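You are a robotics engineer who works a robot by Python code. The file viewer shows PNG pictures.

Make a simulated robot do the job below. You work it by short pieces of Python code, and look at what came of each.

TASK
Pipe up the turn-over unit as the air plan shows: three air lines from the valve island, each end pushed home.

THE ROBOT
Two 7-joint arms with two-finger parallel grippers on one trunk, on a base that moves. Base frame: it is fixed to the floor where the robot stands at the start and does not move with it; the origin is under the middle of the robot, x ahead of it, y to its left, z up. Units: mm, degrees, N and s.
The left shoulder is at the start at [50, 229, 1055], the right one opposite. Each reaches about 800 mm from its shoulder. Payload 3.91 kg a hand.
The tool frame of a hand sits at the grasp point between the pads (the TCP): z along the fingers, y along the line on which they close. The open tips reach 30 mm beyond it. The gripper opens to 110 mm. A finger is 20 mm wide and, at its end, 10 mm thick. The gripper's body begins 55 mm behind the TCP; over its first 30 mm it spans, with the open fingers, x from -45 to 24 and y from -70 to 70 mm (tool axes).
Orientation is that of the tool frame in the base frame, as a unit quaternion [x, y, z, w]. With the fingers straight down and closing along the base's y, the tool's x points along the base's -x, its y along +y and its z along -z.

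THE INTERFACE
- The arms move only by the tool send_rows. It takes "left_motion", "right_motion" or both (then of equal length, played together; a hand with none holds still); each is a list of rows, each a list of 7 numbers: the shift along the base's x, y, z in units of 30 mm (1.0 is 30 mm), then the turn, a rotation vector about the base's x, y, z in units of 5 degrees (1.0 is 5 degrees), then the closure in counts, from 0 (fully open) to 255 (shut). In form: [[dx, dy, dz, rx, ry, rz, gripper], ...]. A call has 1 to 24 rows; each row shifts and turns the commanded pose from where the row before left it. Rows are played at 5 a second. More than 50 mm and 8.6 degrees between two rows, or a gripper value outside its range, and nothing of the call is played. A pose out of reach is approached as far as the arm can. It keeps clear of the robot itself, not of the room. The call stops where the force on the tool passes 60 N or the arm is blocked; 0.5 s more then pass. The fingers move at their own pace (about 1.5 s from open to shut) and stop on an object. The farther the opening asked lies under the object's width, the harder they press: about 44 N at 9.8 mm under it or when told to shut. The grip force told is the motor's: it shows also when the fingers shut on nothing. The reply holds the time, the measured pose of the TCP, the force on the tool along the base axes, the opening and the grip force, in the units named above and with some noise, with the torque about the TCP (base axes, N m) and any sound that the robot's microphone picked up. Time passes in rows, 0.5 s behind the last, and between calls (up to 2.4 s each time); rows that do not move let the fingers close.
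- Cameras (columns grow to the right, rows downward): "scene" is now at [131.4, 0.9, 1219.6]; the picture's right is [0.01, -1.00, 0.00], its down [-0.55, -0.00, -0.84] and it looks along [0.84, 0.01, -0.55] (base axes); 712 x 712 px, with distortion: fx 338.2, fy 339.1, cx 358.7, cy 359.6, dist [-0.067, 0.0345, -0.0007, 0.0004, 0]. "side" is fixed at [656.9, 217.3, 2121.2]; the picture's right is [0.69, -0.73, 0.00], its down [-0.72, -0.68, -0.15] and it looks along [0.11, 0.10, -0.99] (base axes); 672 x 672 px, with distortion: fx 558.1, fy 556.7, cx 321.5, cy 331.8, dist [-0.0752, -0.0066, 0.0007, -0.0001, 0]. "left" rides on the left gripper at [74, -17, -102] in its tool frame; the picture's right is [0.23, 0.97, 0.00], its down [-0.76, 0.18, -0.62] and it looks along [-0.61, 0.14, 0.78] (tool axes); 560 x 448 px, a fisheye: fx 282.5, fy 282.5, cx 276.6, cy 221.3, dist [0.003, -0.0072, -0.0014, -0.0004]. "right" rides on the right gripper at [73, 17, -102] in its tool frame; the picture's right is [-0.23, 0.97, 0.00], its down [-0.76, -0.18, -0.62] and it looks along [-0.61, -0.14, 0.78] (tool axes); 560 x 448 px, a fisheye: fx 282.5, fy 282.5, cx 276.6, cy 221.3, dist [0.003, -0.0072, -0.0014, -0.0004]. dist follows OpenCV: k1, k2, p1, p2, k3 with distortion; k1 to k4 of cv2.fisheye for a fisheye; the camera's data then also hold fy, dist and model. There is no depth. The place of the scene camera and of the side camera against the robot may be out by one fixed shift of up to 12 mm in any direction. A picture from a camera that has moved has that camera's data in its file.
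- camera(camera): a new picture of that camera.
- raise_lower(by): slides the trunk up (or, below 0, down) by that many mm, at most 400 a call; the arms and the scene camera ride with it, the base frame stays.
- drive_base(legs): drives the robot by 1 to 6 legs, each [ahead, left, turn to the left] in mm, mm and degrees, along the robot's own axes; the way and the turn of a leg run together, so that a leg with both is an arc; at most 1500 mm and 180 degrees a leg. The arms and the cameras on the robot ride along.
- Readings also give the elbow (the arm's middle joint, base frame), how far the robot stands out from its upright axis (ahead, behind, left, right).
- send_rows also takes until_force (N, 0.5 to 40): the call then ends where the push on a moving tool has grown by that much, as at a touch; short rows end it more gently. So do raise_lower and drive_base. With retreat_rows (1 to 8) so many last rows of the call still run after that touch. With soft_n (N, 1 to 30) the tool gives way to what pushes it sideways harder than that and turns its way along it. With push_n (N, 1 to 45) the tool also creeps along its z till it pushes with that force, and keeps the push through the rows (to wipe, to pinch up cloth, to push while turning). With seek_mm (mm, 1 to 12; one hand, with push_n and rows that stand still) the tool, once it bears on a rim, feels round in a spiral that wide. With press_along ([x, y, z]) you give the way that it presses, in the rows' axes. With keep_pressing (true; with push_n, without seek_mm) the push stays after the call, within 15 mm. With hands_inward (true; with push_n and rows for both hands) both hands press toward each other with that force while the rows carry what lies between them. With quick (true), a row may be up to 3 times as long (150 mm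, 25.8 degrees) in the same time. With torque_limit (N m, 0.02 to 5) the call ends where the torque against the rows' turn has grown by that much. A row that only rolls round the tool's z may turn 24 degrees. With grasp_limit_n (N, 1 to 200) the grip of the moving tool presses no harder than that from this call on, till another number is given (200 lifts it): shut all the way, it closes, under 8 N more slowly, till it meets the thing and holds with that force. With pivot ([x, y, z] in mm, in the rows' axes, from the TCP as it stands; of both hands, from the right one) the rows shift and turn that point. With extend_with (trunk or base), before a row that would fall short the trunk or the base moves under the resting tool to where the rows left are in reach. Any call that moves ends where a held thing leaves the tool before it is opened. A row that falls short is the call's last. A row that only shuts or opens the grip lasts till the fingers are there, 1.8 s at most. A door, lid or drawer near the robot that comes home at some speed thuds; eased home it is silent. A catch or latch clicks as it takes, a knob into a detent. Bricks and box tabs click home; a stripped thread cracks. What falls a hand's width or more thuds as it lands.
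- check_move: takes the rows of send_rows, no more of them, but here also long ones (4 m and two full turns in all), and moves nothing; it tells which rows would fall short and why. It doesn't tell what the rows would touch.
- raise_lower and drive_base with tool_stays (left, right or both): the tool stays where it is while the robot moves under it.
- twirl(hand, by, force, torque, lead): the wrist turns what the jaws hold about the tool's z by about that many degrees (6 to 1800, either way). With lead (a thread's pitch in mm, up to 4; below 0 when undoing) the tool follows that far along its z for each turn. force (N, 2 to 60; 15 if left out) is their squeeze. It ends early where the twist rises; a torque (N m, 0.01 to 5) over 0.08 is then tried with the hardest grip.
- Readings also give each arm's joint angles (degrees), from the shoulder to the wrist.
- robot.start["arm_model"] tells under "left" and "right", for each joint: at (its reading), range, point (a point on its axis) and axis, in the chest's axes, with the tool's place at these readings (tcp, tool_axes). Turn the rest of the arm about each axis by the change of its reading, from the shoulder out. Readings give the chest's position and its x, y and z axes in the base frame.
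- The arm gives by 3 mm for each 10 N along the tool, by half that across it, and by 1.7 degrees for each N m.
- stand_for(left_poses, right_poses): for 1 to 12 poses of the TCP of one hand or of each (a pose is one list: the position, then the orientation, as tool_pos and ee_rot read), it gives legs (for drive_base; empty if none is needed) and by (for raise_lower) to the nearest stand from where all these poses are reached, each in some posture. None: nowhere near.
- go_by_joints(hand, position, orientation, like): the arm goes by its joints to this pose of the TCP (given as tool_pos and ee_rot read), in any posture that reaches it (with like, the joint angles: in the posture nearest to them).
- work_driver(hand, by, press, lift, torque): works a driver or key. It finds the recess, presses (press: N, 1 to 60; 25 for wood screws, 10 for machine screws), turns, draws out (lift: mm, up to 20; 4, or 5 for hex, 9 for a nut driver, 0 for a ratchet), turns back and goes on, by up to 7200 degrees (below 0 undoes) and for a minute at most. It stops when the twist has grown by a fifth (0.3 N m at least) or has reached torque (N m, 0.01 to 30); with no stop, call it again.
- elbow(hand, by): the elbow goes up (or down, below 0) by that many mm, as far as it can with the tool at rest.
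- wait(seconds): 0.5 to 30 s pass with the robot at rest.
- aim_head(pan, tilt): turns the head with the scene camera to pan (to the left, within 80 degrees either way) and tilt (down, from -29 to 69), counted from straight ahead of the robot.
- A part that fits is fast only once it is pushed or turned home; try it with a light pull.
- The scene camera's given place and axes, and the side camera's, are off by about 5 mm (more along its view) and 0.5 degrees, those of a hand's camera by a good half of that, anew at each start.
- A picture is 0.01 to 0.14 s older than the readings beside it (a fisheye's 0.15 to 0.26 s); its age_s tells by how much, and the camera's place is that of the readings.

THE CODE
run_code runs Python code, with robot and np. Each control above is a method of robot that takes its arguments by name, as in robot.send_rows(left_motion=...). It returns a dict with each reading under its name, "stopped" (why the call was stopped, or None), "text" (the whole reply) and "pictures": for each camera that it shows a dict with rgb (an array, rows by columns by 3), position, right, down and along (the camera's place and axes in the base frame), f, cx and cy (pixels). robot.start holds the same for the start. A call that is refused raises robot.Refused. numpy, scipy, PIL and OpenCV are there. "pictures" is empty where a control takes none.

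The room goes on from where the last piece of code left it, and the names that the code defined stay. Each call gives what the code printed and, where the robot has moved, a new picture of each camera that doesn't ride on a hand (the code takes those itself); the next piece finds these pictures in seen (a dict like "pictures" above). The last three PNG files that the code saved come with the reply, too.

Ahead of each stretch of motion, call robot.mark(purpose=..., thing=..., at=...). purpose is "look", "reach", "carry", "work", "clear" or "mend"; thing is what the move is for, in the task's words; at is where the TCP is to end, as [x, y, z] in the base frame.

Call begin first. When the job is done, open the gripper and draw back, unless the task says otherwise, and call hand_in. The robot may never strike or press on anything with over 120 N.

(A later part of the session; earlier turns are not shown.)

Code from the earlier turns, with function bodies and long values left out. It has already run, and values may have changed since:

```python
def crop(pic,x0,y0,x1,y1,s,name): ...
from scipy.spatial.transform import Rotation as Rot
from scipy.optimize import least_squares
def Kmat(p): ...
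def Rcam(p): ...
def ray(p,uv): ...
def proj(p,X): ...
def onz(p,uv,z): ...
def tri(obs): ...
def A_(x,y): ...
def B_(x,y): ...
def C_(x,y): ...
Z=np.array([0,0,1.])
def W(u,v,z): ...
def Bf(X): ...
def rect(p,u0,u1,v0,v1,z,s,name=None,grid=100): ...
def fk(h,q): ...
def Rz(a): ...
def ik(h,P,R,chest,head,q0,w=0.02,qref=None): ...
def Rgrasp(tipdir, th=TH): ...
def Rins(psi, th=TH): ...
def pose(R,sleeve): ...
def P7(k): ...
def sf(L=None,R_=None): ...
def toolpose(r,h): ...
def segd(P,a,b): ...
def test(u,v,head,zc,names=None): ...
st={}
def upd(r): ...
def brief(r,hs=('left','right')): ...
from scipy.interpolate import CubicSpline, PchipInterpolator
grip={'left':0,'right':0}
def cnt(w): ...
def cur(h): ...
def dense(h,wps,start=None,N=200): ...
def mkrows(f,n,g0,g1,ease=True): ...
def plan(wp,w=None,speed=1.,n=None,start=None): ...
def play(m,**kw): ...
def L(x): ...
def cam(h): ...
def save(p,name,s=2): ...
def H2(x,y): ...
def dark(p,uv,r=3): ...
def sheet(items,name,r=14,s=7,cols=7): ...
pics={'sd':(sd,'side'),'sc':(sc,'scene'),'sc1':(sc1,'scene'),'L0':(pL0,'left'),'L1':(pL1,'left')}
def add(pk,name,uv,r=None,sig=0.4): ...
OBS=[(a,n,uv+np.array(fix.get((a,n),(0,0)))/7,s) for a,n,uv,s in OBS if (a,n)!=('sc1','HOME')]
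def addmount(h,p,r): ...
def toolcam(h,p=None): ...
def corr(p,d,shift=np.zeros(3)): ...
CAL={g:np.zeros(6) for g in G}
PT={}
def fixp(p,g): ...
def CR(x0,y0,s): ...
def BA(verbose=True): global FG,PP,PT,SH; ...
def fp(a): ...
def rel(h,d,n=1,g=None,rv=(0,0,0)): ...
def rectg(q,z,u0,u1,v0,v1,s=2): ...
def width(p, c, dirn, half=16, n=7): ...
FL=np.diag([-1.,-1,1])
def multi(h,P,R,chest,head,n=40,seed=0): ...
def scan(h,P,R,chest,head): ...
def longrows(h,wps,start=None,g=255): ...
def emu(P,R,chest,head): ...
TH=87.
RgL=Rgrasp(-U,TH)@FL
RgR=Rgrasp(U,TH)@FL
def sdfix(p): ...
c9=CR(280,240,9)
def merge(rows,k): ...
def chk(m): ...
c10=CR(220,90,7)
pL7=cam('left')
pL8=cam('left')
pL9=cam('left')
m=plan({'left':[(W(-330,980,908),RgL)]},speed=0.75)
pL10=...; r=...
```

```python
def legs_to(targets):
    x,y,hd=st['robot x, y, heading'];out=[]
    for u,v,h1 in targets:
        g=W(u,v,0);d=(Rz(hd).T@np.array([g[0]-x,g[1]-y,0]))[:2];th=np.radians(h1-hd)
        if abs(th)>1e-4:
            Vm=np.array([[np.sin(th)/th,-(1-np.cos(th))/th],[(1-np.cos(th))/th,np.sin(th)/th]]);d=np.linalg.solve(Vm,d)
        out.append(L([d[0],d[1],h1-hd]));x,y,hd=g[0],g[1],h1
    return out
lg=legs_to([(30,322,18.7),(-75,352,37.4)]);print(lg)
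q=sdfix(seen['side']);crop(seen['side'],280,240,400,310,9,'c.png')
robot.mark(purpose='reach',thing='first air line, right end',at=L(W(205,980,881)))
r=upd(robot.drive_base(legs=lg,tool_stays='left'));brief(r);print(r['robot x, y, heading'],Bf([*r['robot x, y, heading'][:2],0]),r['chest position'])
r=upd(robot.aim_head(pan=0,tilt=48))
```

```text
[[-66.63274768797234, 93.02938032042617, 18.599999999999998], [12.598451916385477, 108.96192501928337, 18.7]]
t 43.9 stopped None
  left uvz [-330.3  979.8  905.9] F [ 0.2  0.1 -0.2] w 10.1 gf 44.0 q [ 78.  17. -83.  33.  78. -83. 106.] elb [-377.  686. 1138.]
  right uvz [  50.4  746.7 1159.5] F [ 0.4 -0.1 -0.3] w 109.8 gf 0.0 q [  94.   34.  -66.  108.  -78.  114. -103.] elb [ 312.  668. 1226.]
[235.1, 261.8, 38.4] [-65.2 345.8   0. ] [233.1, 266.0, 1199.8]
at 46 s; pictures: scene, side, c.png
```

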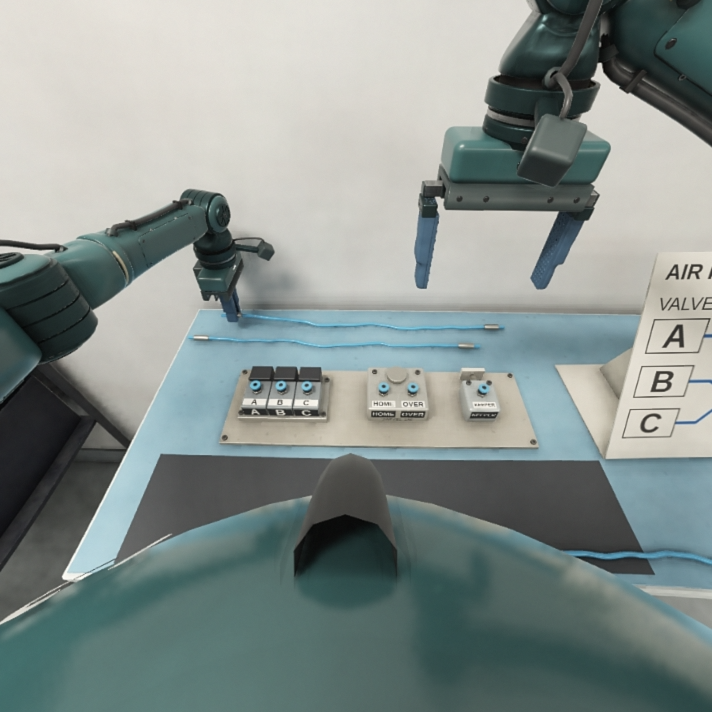

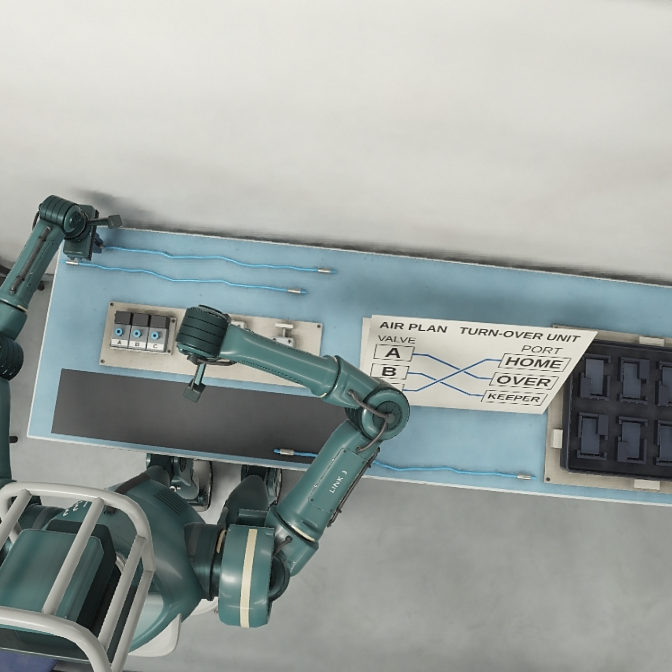

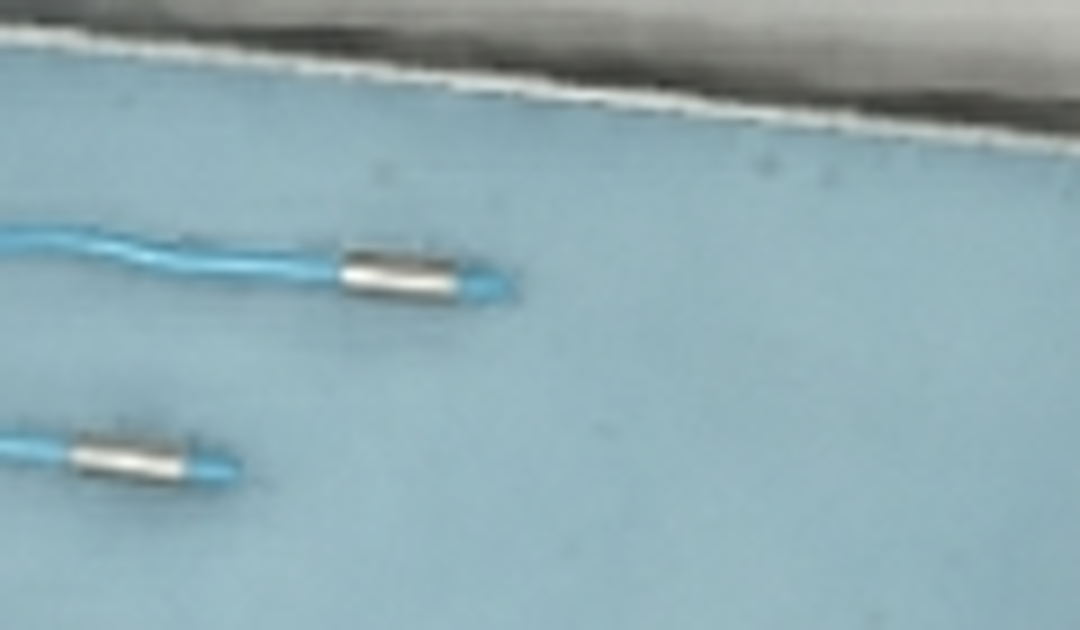

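```python
sc2=seen['scene'];pR0=cam('right');addmount('right',pR0,st)
pics['sc2']=(sc2,'scene');pics['R0']=(pR0,'right');pics['L10']=(pL10,'left')
add('L10','sBL',H2(967,306),None,0.6)
for n,q in {'A':(255,385),'B':(281,385),'C':(307,385),'HOME':(385,387),'OVER':(412,387),'KEEPER':(483,388),'sFL':(224,438),'sFR':(532,442),'sBL':(245,372),'sBR':(509,375),'us1':(374,372),'us2':(418,373),'vs1':(326,379)}.items(): add('sc2',n,q,2.0,0.5)
sheet([(pics[a][0],uv,a+' '+n) for a,n,uv,s in OBS if a=='sc2'],'a.png',r=10,s=7,cols=7)
save(pR0,'b.png')
q=sdfix(seen['side']);print(Bf(onz(q,c9(458,280),855.5)),Bf(onz(q,c9(342,269),855.5)))
```

```text
[217.  980.  855.5] [186.9 979.8 855.5]
at 46 s; pictures: a.png, b.png
```

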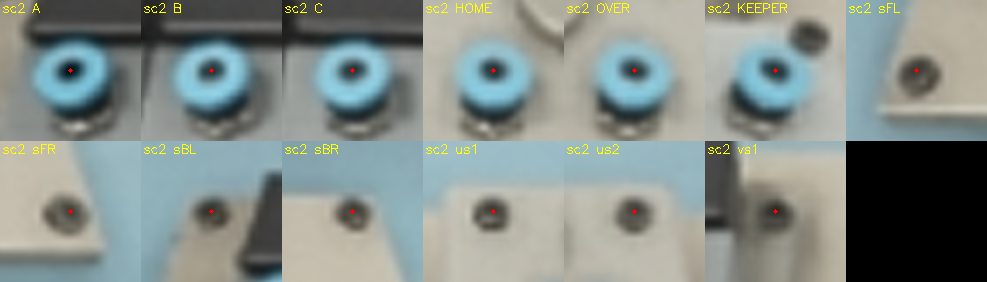

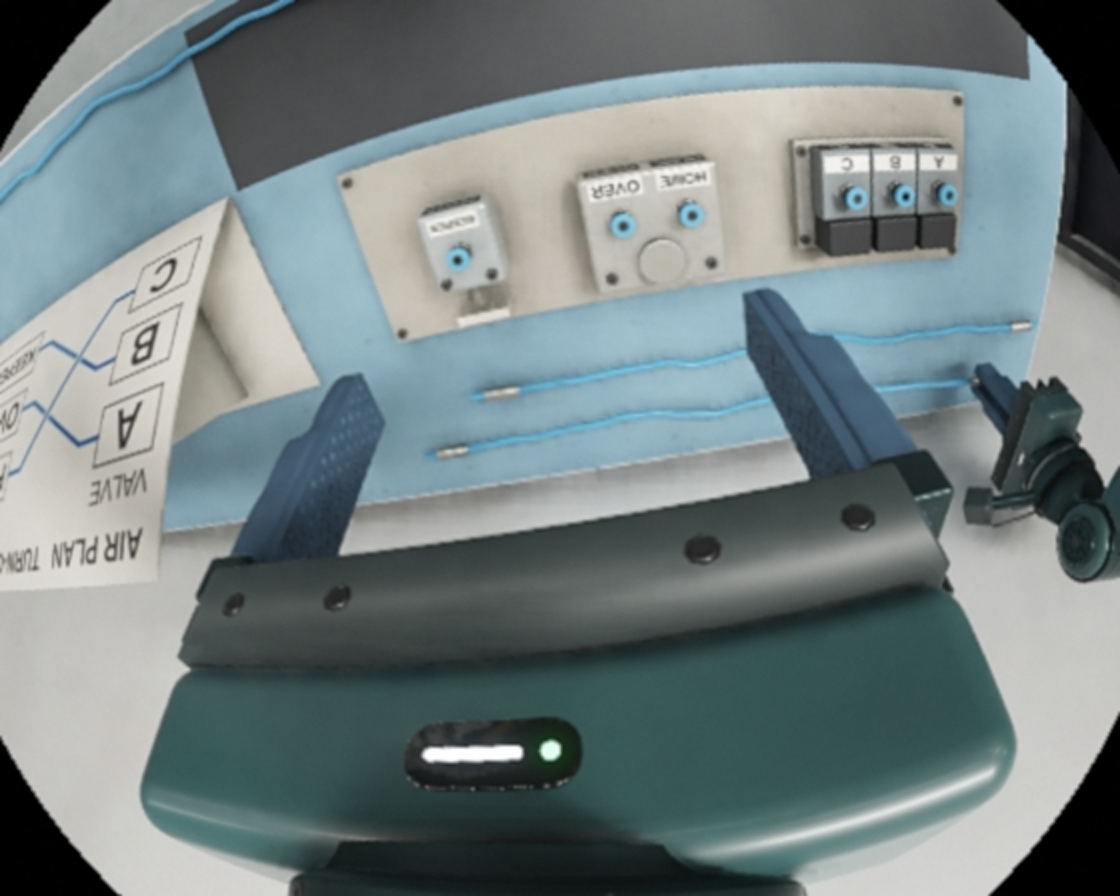

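```python
for n,q in {'A':(949,195),'B':(903,195),'C':(855,198),'HOME':(692,214),'OVER':(623,225),'KEEPER':(457,259),'sFL':(958,101),'sFR':(347,183),'sBR':(402,333),'us1':(711,263),'us2':(612,278),'ks1':(492,274),'ks2':(446,285),'vs1':(804,239),'vs2':(802,151)}.items(): add('R0',n,H2(*q),3.5,0.4)
BA()
planP=np.array([W(304+420*a-4*b,688+150*b+12*a,852+266*b) for a in np.linspace(0,1,30) for b in np.linspace(0,1,25)])
def chest(): return np.array(st['chest position']),np.degrees(np.arctan2(st['chest axes'][0][1],st['chest axes'][0][0]))
def sim(h,rows,every=3,q=None,start=None):
    P,R=cur(h) if start is None else start;q=np.array(st[h+'_joint angles']) if q is None else q;c_,hd=chest()
    for i,a in enumerate(rows):
        a=np.array(a);P=P+a[:3]*30;R=Rot.from_rotvec(np.radians(a[3:6]*5)).as_matrix()@R
        q,e,pts=ik(h,P,R,c_,hd,q,w=0.1)
        if i%every==every-1 or i==len(rows)-1: print(i,round(e,1),q.round(0),'tcp',Bf(P).round(0),'elb',Bf(pts[3]).round(0),'wr',Bf(pts[5]).round(0),'plan',round(min(segd(planP,pts[3],pts[5]),segd(planP,pts[1],pts[3]))))
    return q
m=plan({'right':[(W(150,950,1000),Rz(15)@RgR),(W(202,980,915),RgR)]},{'right':cnt(32)})
sim('right',m['right_motion']);chk(m)
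```

```text
cost 62.06038630610476 SH [-2.03 -6.74 -7.29] fg [-0.56  0.47  0.19]
side [-0.11  0.48 -1.15 -0.14 -0.01  0.03]
scene [ 0.05  4.11  0.85 -0.04  0.15  0.22]
left [ 0.05 -1.22  5.4   0.16  0.18 -0.27]
right [ 0.62 -0.33 -6.4   0.03 -0.24 -0.02]
{'sd': 0.07, 'sc': 1.05, 'sc1': 0.19, 'L0': 0.42, 'L1': 0.39, 'L2': 0.28, 'L3': 0.23, 'L5': 0.31, 'L6': 0.31, 'sc2': 0.16, 'R0': 0.11, 'L10': 0.06, 'fleft': 0.38, 'fright': 0.34}
A [-236.5  782.3  906.4]; B [-195.2  782.   906.8]; C [-154.3  781.7  907. ]; HOME [-33.2 781.2 907.5]; KEEPER [125.4 780.6 906.4]; OVER [ 13.  781.2 906.8]; ks1 [108.2 801.7 892.9]; ks2 [142.1 801.6 892.8]; sBL [-282.1  849.5  856.6]; sBR [202.1 847.1 857.1]; sFL [-282.8  715.5  856.5]; sFR [201.6 713.1 857.2]; t1 [166.1 925.2 856.5]; t2 [183.5 984.7 857.7]; us1 [-45.9 823.5 892.5]; us2 [ 26.4 822.9 893. ]; vs1 [-128.4  823.7  869.2]; vs2 [-127.5  753.5  871.2]; 
2 0.0 [ 105.   36.  -84.   99.  -76.  103. -100.] tcp [  59.  792. 1151.] elb [ 318.  657. 1272.] wr [  57.  790. 1341.] plan 230
5 0.0 [106.  34. -93.  89. -78.  96. -91.] tcp [  80.  847. 1118.] elb [ 312.  660. 1273.] wr [  77.  844. 1308.] plan 214
8 0.0 [102.  33. -99.  78. -81.  91. -82.] tcp [ 110.  896. 1068.] elb [ 304.  669. 1255.] wr [ 104.  893. 1258.] plan 176
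11 0.0 [  96.   29. -102.   63.  -84.   85.  -73.] tcp [ 145.  943. 1009.] elb [ 287.  682. 1226.] wr [ 136.  941. 1198.] plan 131
14 0.1 [  87.   24. -104.   43.  -84.   79.  -72.] tcp [194. 976. 929.] elb [ 263.  692. 1179.] wr [ 184.  976. 1118.] plan 82
15 0.0 [  85.   23. -103.   39.  -84.   78.  -73.] tcp [202. 980. 915.] elb [ 257.  694. 1170.] wr [ 192.  980. 1105.] plan 77
16 rows: every row is in reach
at 46 s; pictures: scene, side
```

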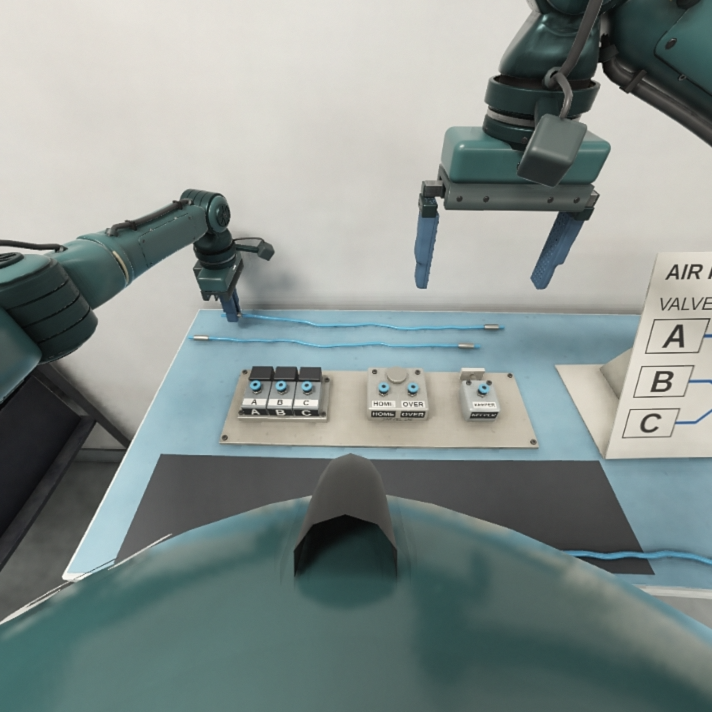

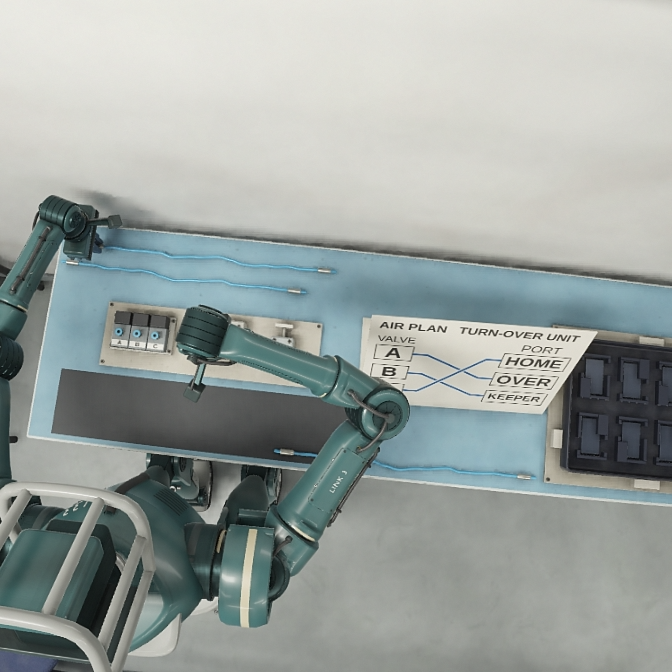

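```python
robot.mark(purpose='reach',thing='first air line, right end',at=L(W(203,980,881)))
r=play(m);brief(r)
pR1=cam('right');addmount('right',pR1,st);save(pR1,'a.png');crop(pR1,220,90,340,240,7,'b.png')
```

```text
t 49.2 stopped None
  left uvz [-328.8  979.8  906.4] F [-0.4  0.1 -1.1] w 10.1 gf 44.5 q [ 78.  17. -83.  33.  78. -83. 105.] elb [-376.  686. 1139.]
  right uvz [202.7 980.  915.9] F [-0.4 -0.7  0. ] w 32.6 gf 0.1 q [ 82.  23. -94.  39. -92.  81. -72.] elb [ 258.  692. 1158.]
at 49 s; pictures: scene, side, a.png, b.png
```

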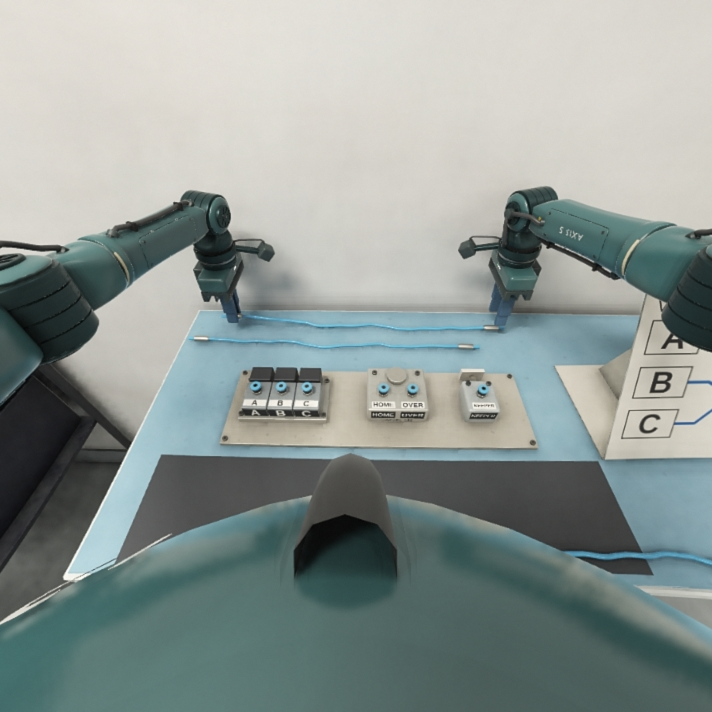

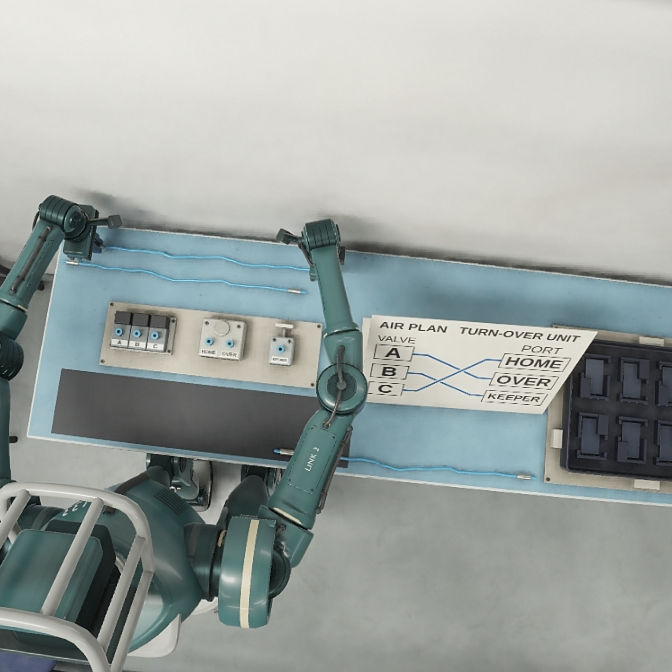

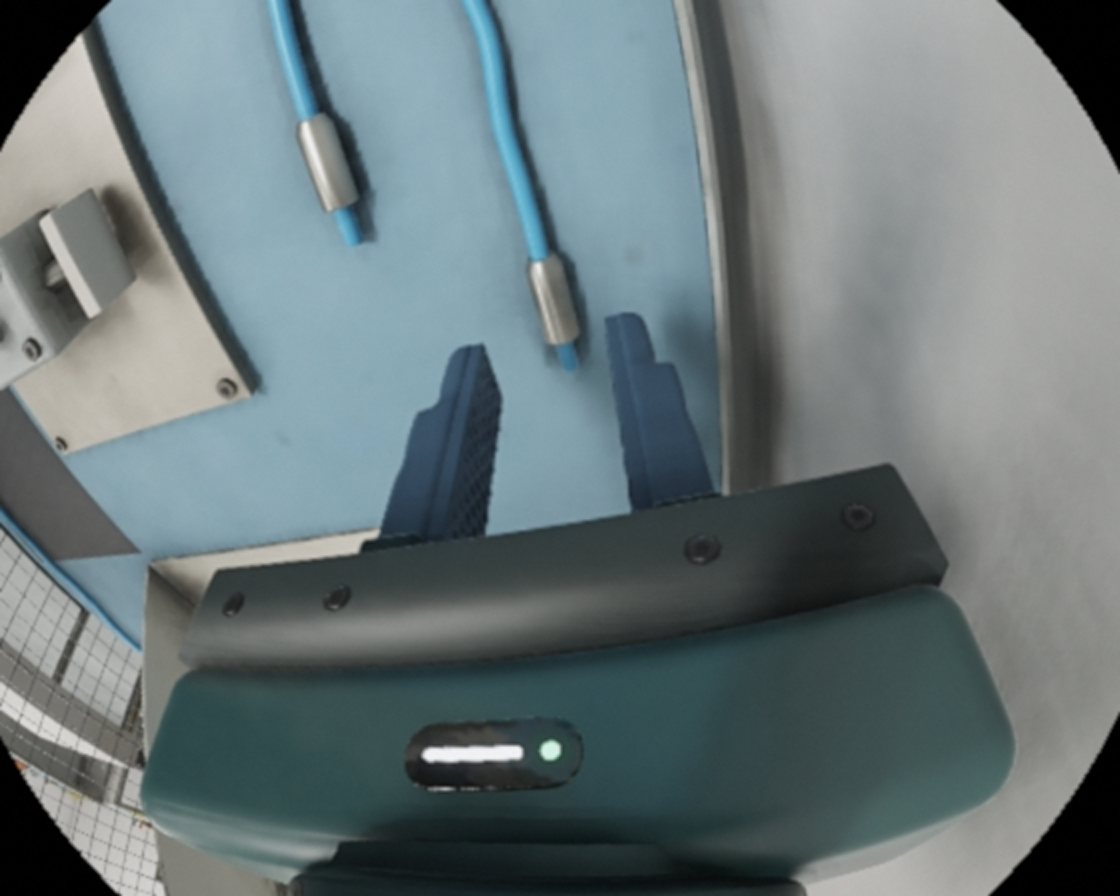

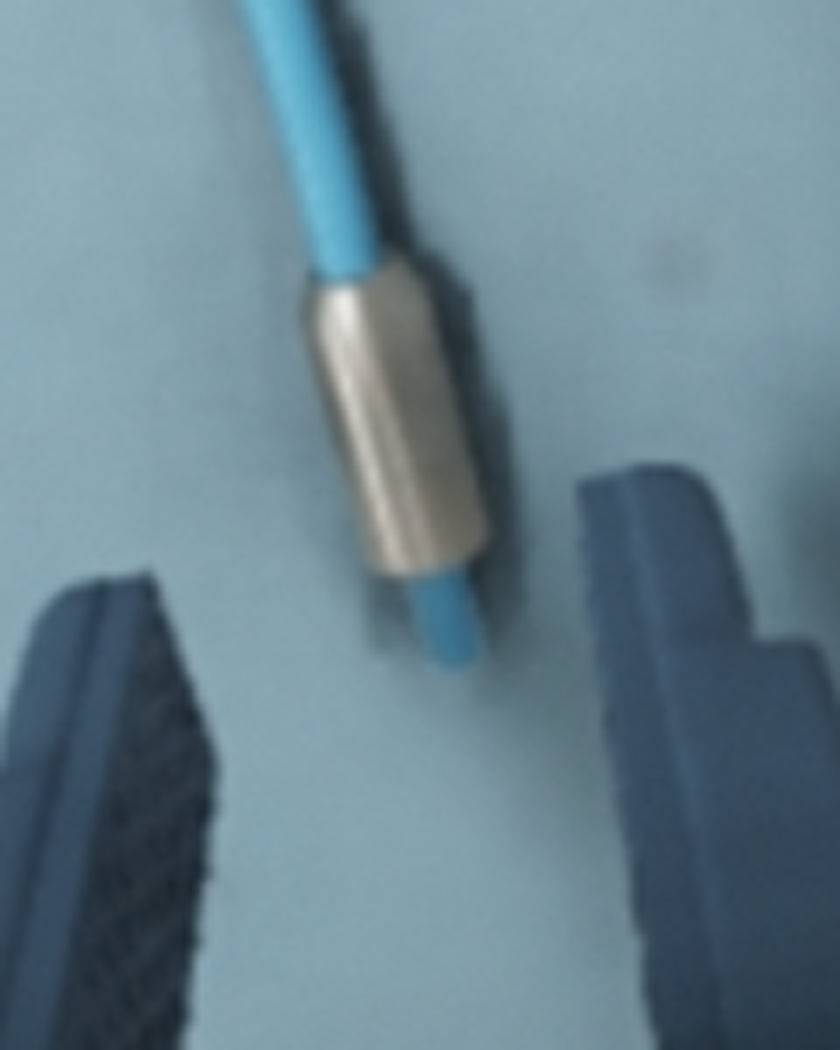

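```python
pics['R1']=(pR1,'right')
add('R1','sBR',H2(226,387),None,0.6);add('R1','sFR',H2(61,443),None,0.8);add('R1','ks2',H2(31,350),None,0.8);add('R1','t1',H2(356,244),None,0.9)
BA(False);q=fp('R1')
with np.printoptions(precision=2): print(CAL['right'],PP['R1'])
res={}
for k,uv,z in [('tip',(458,671),857),('front top',(425,575),861),('frontL',(368,550),855.5),('frontR',(490,530),855.5),('rearL',(305,320),855.5),('rearR',(430,295),855.5),('rear',(345,281),858.5)]: res[k]=Bf(onz(q,c10(*uv),z));print(k,res[k])
uf=res['front top'][0];vm=np.mean([res[k][1] for k in('frontL','frontR','rearL','rearR')])
print(uf,vm)
assert abs(uf-217)<3 and abs(vm-980)<3
m=plan({'right':[(W(uf-14.1,vm,885),RgR)]},n=3)
r=play(m);brief(r,['right'])
r=play({'right_motion':rel('right',[0,0,-9],6)},until_force=3);brief(r,['right'])
pR2=cam('right');addmount('right',pR2,st);crop(pR2,220,90,340,240,7,'a.png')
```

```text
[ 1.14 -0.2  -5.28  0.01 -0.24 -0.07] [ 0.37  1.47  0.19 -0.07  0.01 -0.05]
tip [228.8 979.8 857. ]
front top [214.9 979.6 861. ]
frontL [214.1 974.3 855.5]
frontR [214.7 986.1 855.5]
rearL [189.4 974.6 855.5]
rearR [189.6 986.  855.5]
rear [185.3 979.4 858.5]
214.86154515304807 980.2194573100037
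t 50.1 stopped None
  right uvz [200.1 978.9 883.4] F [-0.5 -0.5  0.2] w 32.6 gf 0.0 q [ 79.  22. -94.  37. -92.  78. -74.] elb [ 255.  691. 1143.]
STOP stopped in row 4 (right hand): the force on the tool changed by as much as was asked; the commanded pose now lies on the row's line, as far along as the tool got
t 51.4 stopped stopped in row 4 (right hand): the force on the tool changed by as much as was asked; the commanded pose now lies on the row's line, as far along as the tool got
  right uvz [199.5 980.6 881.5] F [ 0.8 -0.3 -0.2] w 32.6 gf 0.2 q [ 79.  22. -94.  36. -92.  77. -74.] elb [ 250.  689. 1137.]
at 51 s; pictures: scene, side, a.png
```

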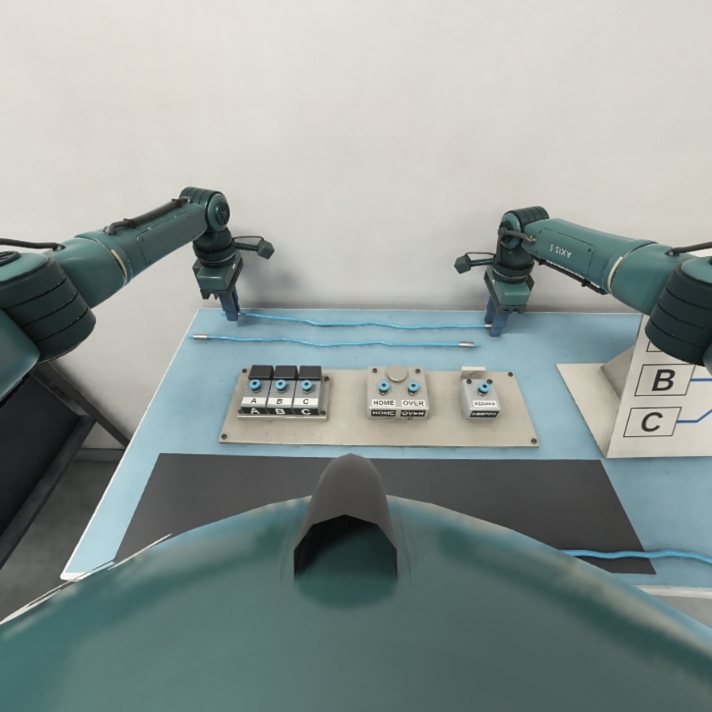

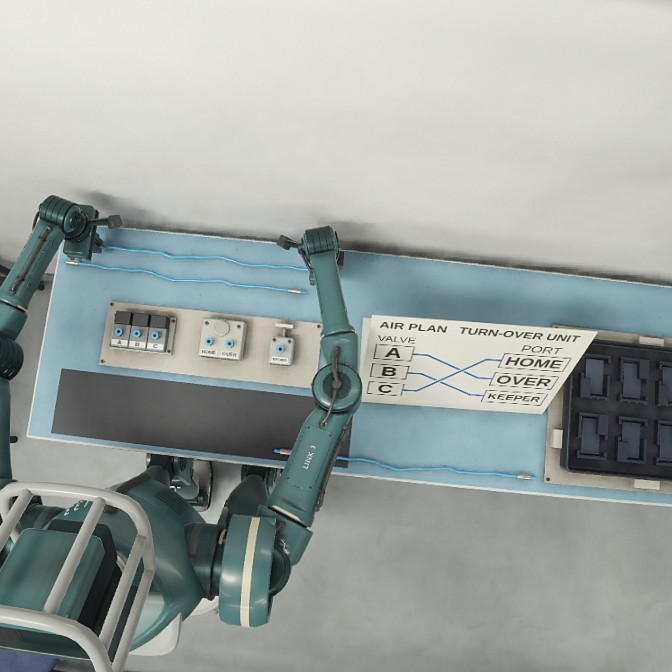

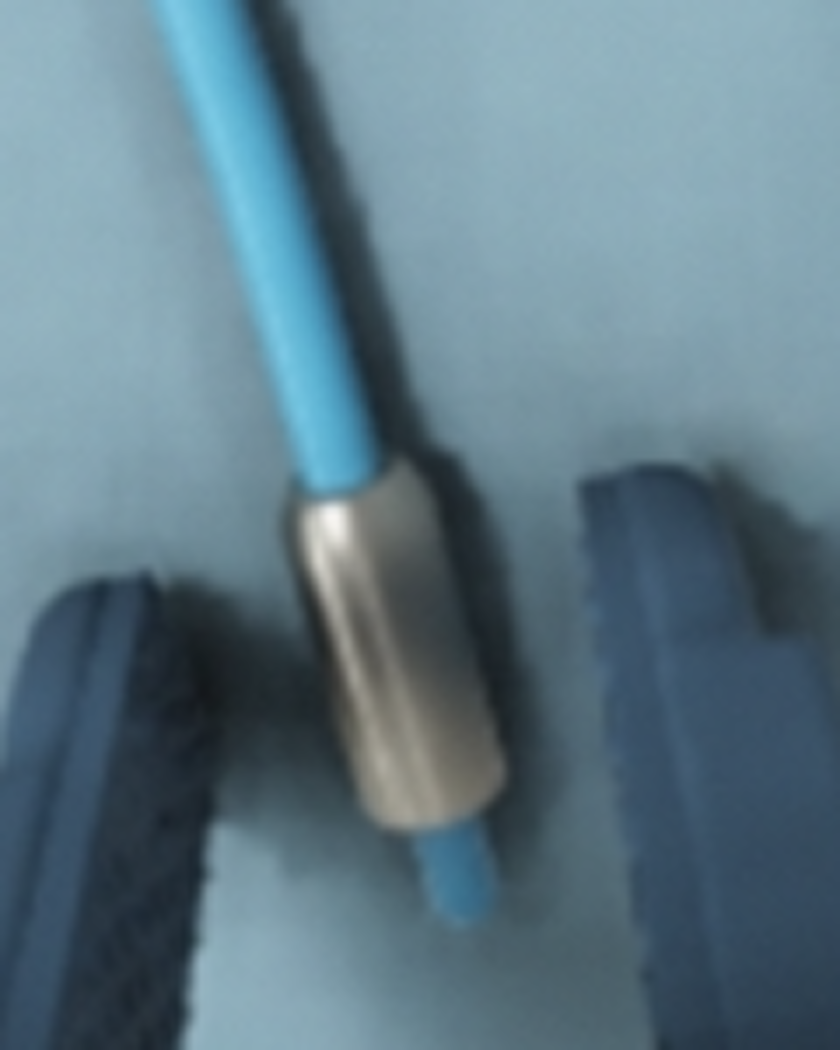

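```python
def inhand(h,uv,above):
    q=fixp(toolcam(h),h);n=np.array([np.cos(np.radians(TH)),0,np.sin(np.radians(TH))]);d=ray(q,uv);o=q['position']
    return o+d*((30.4-above)-n@o)/(n@d)
for h,pts in {'left':{'tip':((320,955),7.5),'front':((350,850),11),'rear':((452,495),8.5),'fL':((278,800),5.5),'fR':((425,820),5.5)},'right':{'tip':((468,927),7.5),'front':((432,829),11),'rear':((345,495),8.5),'fL':((358,795),5.5),'fR':((507,775),5.5)}}.items():
    print(h,{k:inhand(h,c10(*a),b).round(1) for k,(a,b) in pts.items()})
r=play({'right_motion':rel('right',[0,0,0],4,255)});brief(r,['right'])
pR3=cam('right');crop(pR3,220,90,340,240,7,'b.png')
```

```text
left {'tip': array([-27. ,   0.1,  24.3]), 'front': array([-13.3,  -0.5,  20.1]), 'rear': array([16. , -0.1, 21.1]), 'fL': array([-14. ,  -6. ,  25.7]), 'fR': array([-13.2,   5.3,  25.6])}
right {'tip': array([-26.1,   0. ,  24.3]), 'front': array([-12.5,  -0. ,  20.1]), 'rear': array([17. ,  0.3, 21. ]), 'fL': array([-11.6,  -6. ,  25.5]), 'fR': array([-12.5,   6.2,  25.6])}
t 52.8 stopped None
  right uvz [199.6 980.7 881.4] F [0.3 0.1 0.1] w 10.4 gf 43.7 q [ 79.  22. -94.  36. -92.  77. -74.] elb [ 250.  689. 1137.]
at 53 s; pictures: scene, side, b.png
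```

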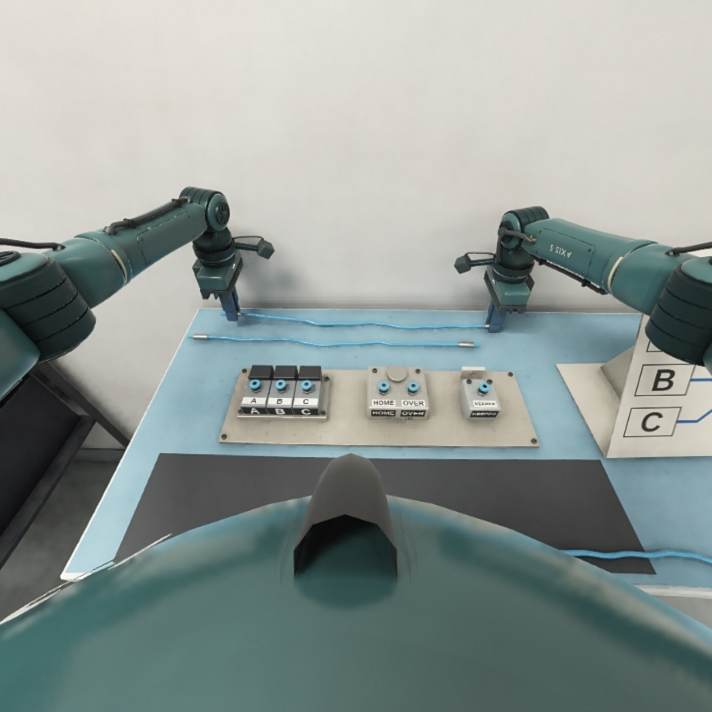

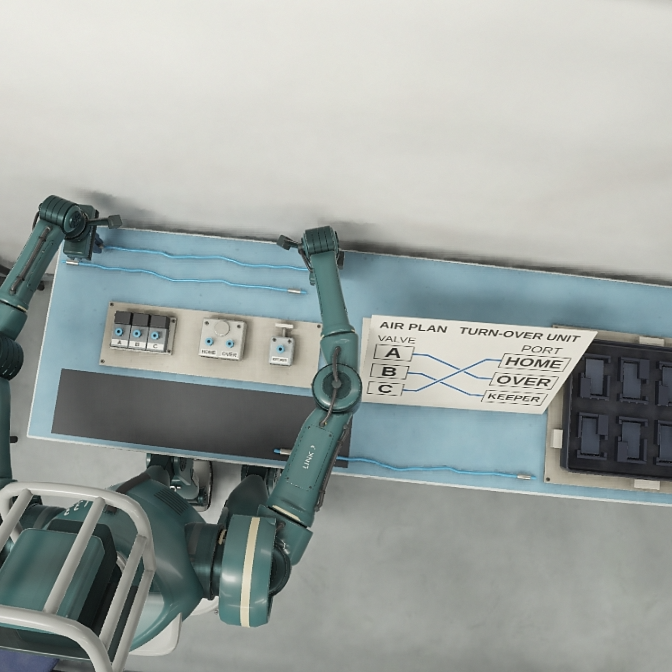

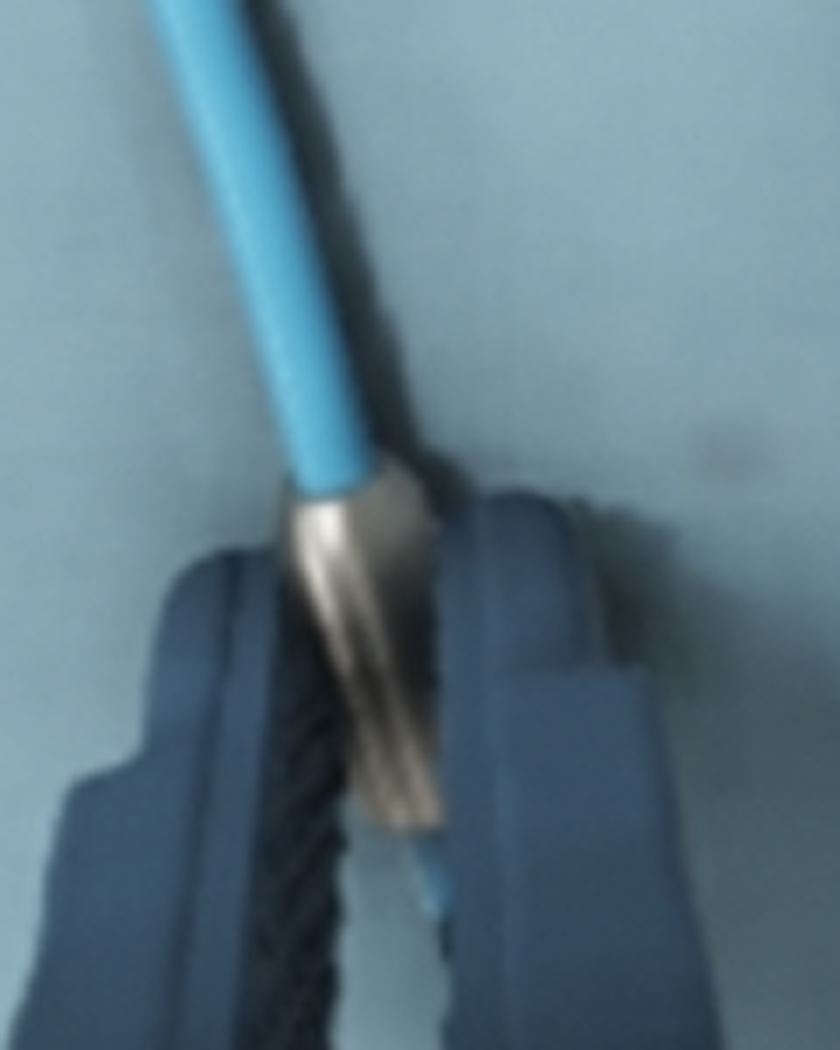

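```python
TIP={'left':np.array([-27.2,0,26.3]),'right':np.array([-26.3,0,26.2])}
def Ri(psi): return Rins(psi,TH)@FL
def over(h,port,psi,dz):
    R=Ri(psi);return PT[port]+Z*dz-R@TIP[h],R
def fkw(h,q):
    c_,hd=chest();p,R,pts,_=fk(h,q);M=Rz(hd);return M@p+c_,M@R,pts@M.T+c_
def showq(h,qs):
    for q in qs:
        p,R,pts=fkw(h,q);print(q.round(0),'tip',Bf(p+R@TIP[h]).round(0),'dir',(Bf(R@np.array([-.9986,0,.052]))*100).round(0),'elb',Bf(pts[3]).round(0),'wr',Bf(pts[5]).round(0),'plan',round(min(segd(planP,pts[3],pts[5]),segd(planP,pts[1],pts[3]))))
c_,hd=chest()
qL1,e,_=ik('left',*over('left','C',25,45),c_,hd,np.array([38,48,-88,124,124,50,97.]),w=0.05);print(e)
qR1,e,_=ik('right',*over('right','HOME',-25,45),c_,hd,np.array([38,43,-88,122,-54,-52,-88.]),w=0.05);print(e)
qL0=np.array(st['left_joint angles']);qR0=np.array(st['right_joint angles'])
print(Bf(fkw('left',qL0)[0]),Bf(st['left_tool_pos']),Bf(fkw('right',qR0)[0]),Bf(st['right_tool_pos']))
showq('left',[qL0+(qL1-qL0)*a for a in np.linspace(0,1,9)]);print()
showq('right',[qR0+(qR1-qR0)*a for a in np.linspace(0,1,9)])
```

```text
0.030710737271594526
0.02229459314074502
[-329.5  979.4  907.4] [-328.8  979.8  906.4] [200.5 979.3 880.5] [199.6 980.7 881.4]
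[ 78.  17. -83.  33.  78. -84. 106.] tip [-358.  979.  883.] dir [-100.   -1.   -0.] elb [-377.  688. 1138.] wr [-320.  980. 1097.] plan 636
[ 74.  22. -83.  46.  85. -66. 105.] tip [-290.  995.  844.] dir [-97.  14. -21.] elb [-400.  675. 1115.] wr [-303.  954. 1057.] plan 617
[ 69.  26. -84.  58.  92. -49. 103.] tip [-219.  989.  828.] dir [-87.  25. -41.] elb [-422.  659. 1094.] wr [-287.  918. 1022.] plan 599
[ 64.  30. -84.  70.  98. -32. 102.] tip [-156.  966.  834.] dir [-74.  32. -59.] elb [-443.  640. 1075.] wr [-273.  874.  994.] plan 581
[ 59.  35. -84.  82. 105. -15. 101.] tip [-112.  932.  857.] dir [-57.  34. -74.] elb [-463.  619. 1060.] wr [-261.  823.  973.] plan 565
[ 54.  39. -85.  95. 112.   3. 100.] tip [-92. 895. 889.] dir [-41.  32. -86.] elb [-483.  595. 1049.] wr [-252.  766.  962.] plan 554
[ 49.  44. -85. 107. 119.  20.  98.] tip [-95. 859. 919.] dir [-25.  24. -94.] elb [-501.  570. 1041.] wr [-246.  707.  960.] plan 550
[ 44.  48. -85. 119. 125.  37.  97.] tip [-118.  822.  941.] dir [-11.  14. -98.] elb [-518.  545. 1038.] wr [-244.  646.  970.] plan 554
[ 39.  52. -86. 131. 132.  54.  96.] tip [-155.  782.  951.] dir [  -0.   -0. -100.] elb [-534.  520. 1038.] wr [-245.  587.  990.] plan 570

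[ 79.  22. -94.  36. -92.  77. -74.] tip [228. 980. 856.] dir [100.   0.  -0.] elb [ 251.  692. 1138.] wr [ 191.  978. 1070.] plan 77
[ 74.  25. -93.  48. -87.  60. -76.] tip [141. 985. 811.] dir [ 96.  17. -23.] elb [ 265.  681. 1114.] wr [ 160.  948. 1025.] plan 81
[ 69.  27. -92.  60. -81.  43. -78.] tip [ 52. 970. 795.] dir [ 85.  28. -45.] elb [ 279.  668. 1092.] wr [131. 908. 988.] plan 87
[ 64.  30. -91.  71. -75.  26. -80.] tip [-23. 941. 805.] dir [ 70.  34. -63.] elb [ 292.  652. 1071.] wr [106. 861. 962.] plan 94
[ 58.  33. -90.  83. -69.   8. -82.] tip [-74. 908. 836.] dir [ 53.  35. -78.] elb [ 306.  635. 1053.] wr [ 84. 808. 946.] plan 105
[ 53.  35. -88.  95. -63.  -9. -85.] tip [-98. 875. 875.] dir [ 36.  31. -88.] elb [ 318.  616. 1038.] wr [ 68. 752. 942.] plan 120
[ 48.  38. -87. 106. -58. -26. -87.] tip [-96. 845. 912.] dir [ 21.  24. -95.] elb [ 331.  595. 1025.] wr [ 58. 696. 948.] plan 139
[ 43.  41. -86. 118. -52. -43. -89.] tip [-72. 816. 938.] dir [  9.  14. -99.] elb [ 343.  574. 1015.] wr [ 54. 640. 964.] plan 162
[ 38.  43. -85. 130. -46. -61. -91.] tip [-34. 781. 952.] dir [   0.   -0. -100.] elb [ 355.  552. 1008.] wr [ 57. 587. 989.] plan 187
at 53 s; pictures: none, as the robot has not moved
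```

```python
def armq(h,wrist,ez,w567,q0):
    def f(x):
        p,R,pts=fkw(h,np.r_[x,w567]);return np.r_[pts[5]-wrist,0.3*(pts[3][2]-ez),0.01*(x-q0[:4])]
    return np.r_[least_squares(f,q0[:4]).x,w567]
def jpath(h,qs,ts):
    f=PchipInterpolator(ts,np.array(qs))
    def g(a):
        o=[fkw(h,q) for q in f(np.atleast_1d(a))];return np.array([x[0] for x in o]),Rot.from_matrix(np.array([x[1] for x in o]))
    return f,g
def jrows(paths,ends,n0=14):
    # rows along joint-space paths, blended to end exactly at the wanted pose from the measured one
    n=n0
    while True:
        out={}
        for h,g in paths.items():
            P0,R0=cur(h);Pa,Ra=g(np.array([0,1.]));P1,R1=ends[h]
            d0=(Rot.from_matrix(R0)*Ra[0].inv()).as_rotvec();d1=(Rot.from_matrix(R1)*Ra[1].inv()).as_rotvec()
            def gg(a,g=g,P0=P0,Pa=Pa,P1=P1,d0=d0,d1=d1):
                P,R=g(a);a=a[:,None];return P+(1-a)*(P0-Pa[0])+a*(P1-Pa[1]),Rot.from_rotvec((1-a)*d0+a*d1)*R
            out[h+'_motion']=mkrows(gg,n,grip[h],grip[h])
        if all(np.linalg.norm(r[:3])*30<40 and np.linalg.norm(r[3:6])*5<8.4 for m in out.values() for r in m): return out
        n+=1
qLa=armq('left',W(-315,880,1125),1160,[86,-66,128],qL0);qLb=armq('left',W(-335,690,1075),1110,[112,0,122],qLa)
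qRa=armq('right',W(150,880,1125),1160,[-88,64,-100],qR0);qRb=armq('right',W(150,690,1070),1090,[-64,0,-112],qRa)
fL,gL=jpath('left',[qL0,qLa,qLb,qL1],[0,.25,.68,1]);fR,gR=jpath('right',[qR0,qRa,qRb,qR1],[0,.25,.68,1])
showq('left',fL(np.linspace(0,1,13)));print();showq('right',fR(np.linspace(0,1,13)))
ends={'left':over('left','C',25,45),'right':over('right','HOME',-25,45)}
m=jrows({'left':gL,'right':gR},ends);chk(m)
```

```text
[ 78.  17. -83.  33.  78. -84. 106.] tip [-358.  979.  883.] dir [-100.   -1.   -0.] elb [-377.  688. 1138.] wr [-320.  980. 1097.] plan 636
[ 81.  26. -87.  51.  80. -79. 116.] tip [-348.  977.  904.] dir [-100.   -2.   -3.] elb [-420.  675. 1151.] wr [-316.  955. 1118.] plan 627
[ 82.  34. -89.  67.  83. -73. 125.] tip [-326.  955.  908.] dir [-99.  -1. -12.] elb [-458.  657. 1157.] wr [-314.  918. 1123.] plan 619
[ 82.  40. -90.  80.  86. -66. 128.] tip [-297.  929.  913.] dir [-97.   5. -25.] elb [-488.  636. 1160.] wr [-315.  880. 1125.] plan 616
[ 80.  47. -88.  91.  90. -57. 128.] tip [-260.  902.  922.] dir [-89.  13. -43.] elb [-514.  613. 1155.] wr [-321.  842. 1123.] plan 621
[ 74.  53. -84. 102.  95. -44. 127.] tip [-219.  869.  939.] dir [-76.  18. -63.] elb [-537.  584. 1142.] wr [-330.  799. 1113.] plan 631
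[ 67.  59. -79. 111. 100. -31. 126.] tip [-187.  840.  967.] dir [-57.  20. -80.] elb [-556.  553. 1129.] wr [-337.  758. 1102.] plan 641
[ 59.  63. -75. 118. 106. -16. 124.] tip [-169.  821. 1000.] dir [-37.  20. -91.] elb [-568.  527. 1119.] wr [-340.  721. 1091.] plan 648
[ 53.  65. -72. 123. 111.  -2. 122.] tip [-162.  813. 1026.] dir [-19.  19. -96.] elb [-573.  511. 1111.] wr [-336.  693. 1078.] plan 647
[ 49.  64. -73. 126. 116.  11. 119.] tip [-159.  812. 1036.] dir [ -5.  17. -98.] elb [-572.  507. 1101.] wr [-324.  672. 1060.] plan 636
[ 45.  62. -76. 129. 122.  25. 113.] tip [-158.  809. 1027.] dir [  3.  15. -99.] elb [-565.  507. 1085.] wr [-304.  647. 1037.] plan 619
[ 42.  58. -80. 131. 127.  40. 105.] tip [-158.  801.  999.] dir [  5.  10. -99.] elb [-554.  512. 1064.] wr [-277.  619. 1013.] plan 596
[ 39.  52. -86. 131. 132.  54.  96.] tip [-155.  782.  951.] dir [  -0.   -0. -100.] elb [-534.  520. 1038.] wr [-245.  587.  990.] plan 570

[ 79.  22. -94.  36. -92.  77. -74.] tip [228. 980. 856.] dir [100.   0.  -0.] elb [ 251.  692. 1138.] wr [ 191.  978. 1070.] plan 77
[ 81.  29. -93.  54. -92.  75. -85.] tip [189. 977. 877.] dir [93. 36. -7.] elb [ 286.  680. 1150.] wr [ 173.  953. 1093.] plan 73
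[ 82.  35. -92.  70. -90.  70. -94.] tip [142. 960. 897.] dir [ 76.  64. -11.] elb [ 317.  666. 1157.] wr [ 159.  917. 1110.] plan 79
[  82.   40.  -90.   83.  -88.   64. -100.] tip [ 97. 936. 921.] dir [ 59.  79. -12.] elb [ 341.  650. 1160.] wr [ 150.  880. 1125.] plan 91
[  79.   45.  -87.   94.  -85.   56. -104.] tip [ 52. 905. 943.] dir [ 46.  87. -14.] elb [ 361.  633. 1154.] wr [ 147.  842. 1129.] plan 105
[  74.   50.  -83.  104.  -81.   45. -107.] tip [  7. 863. 966.] dir [ 36.  91. -19.] elb [ 381.  610. 1138.] wr [ 148.  799. 1119.] plan 119
[  66.   54.  -78.  114.  -75.   31. -109.] tip [-26. 825. 996.] dir [ 31.  92. -26.] elb [ 397.  586. 1119.] wr [ 150.  756. 1104.] plan 135
[  58.   58.  -74.  121.  -70.   17. -111.] tip [ -40.  803. 1027.] dir [ 30.  88. -35.] elb [ 408.  563. 1104.] wr [ 152.  719. 1089.] plan 151
[  52.   59.  -72.  125.  -65.    2. -112.] tip [ -37.  801. 1048.] dir [ 34.  82. -47.] elb [ 413.  547. 1092.] wr [ 151.  693. 1073.] plan 162
[  48.   58.  -73.  127.  -60.  -12. -111.] tip [ -28.  811. 1050.] dir [ 36.  70. -61.] elb [ 410.  542. 1079.] wr [ 142.  674. 1053.] plan 169
[  44.   55.  -75.  128.  -55.  -28. -106.] tip [ -24.  813. 1034.] dir [ 31.  52. -80.] elb [ 400.  542. 1060.] wr [ 121.  651. 1031.] plan 178
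[ 40.  50. -80. 129. -51. -44. -99.] tip [-26. 805. 999.] dir [ 18.  27. -95.] elb [ 382.  546. 1035.] wr [  92.  622. 1008.] plan 185
[ 38.  43. -85. 130. -46. -61. -91.] tip [-34. 781. 952.] dir [   0.   -0. -100.] elb [ 355.  552. 1008.] wr [ 57. 587. 989.] plan 187
33 rows: every row is in reach
at 53 s; pictures: scene, side
```

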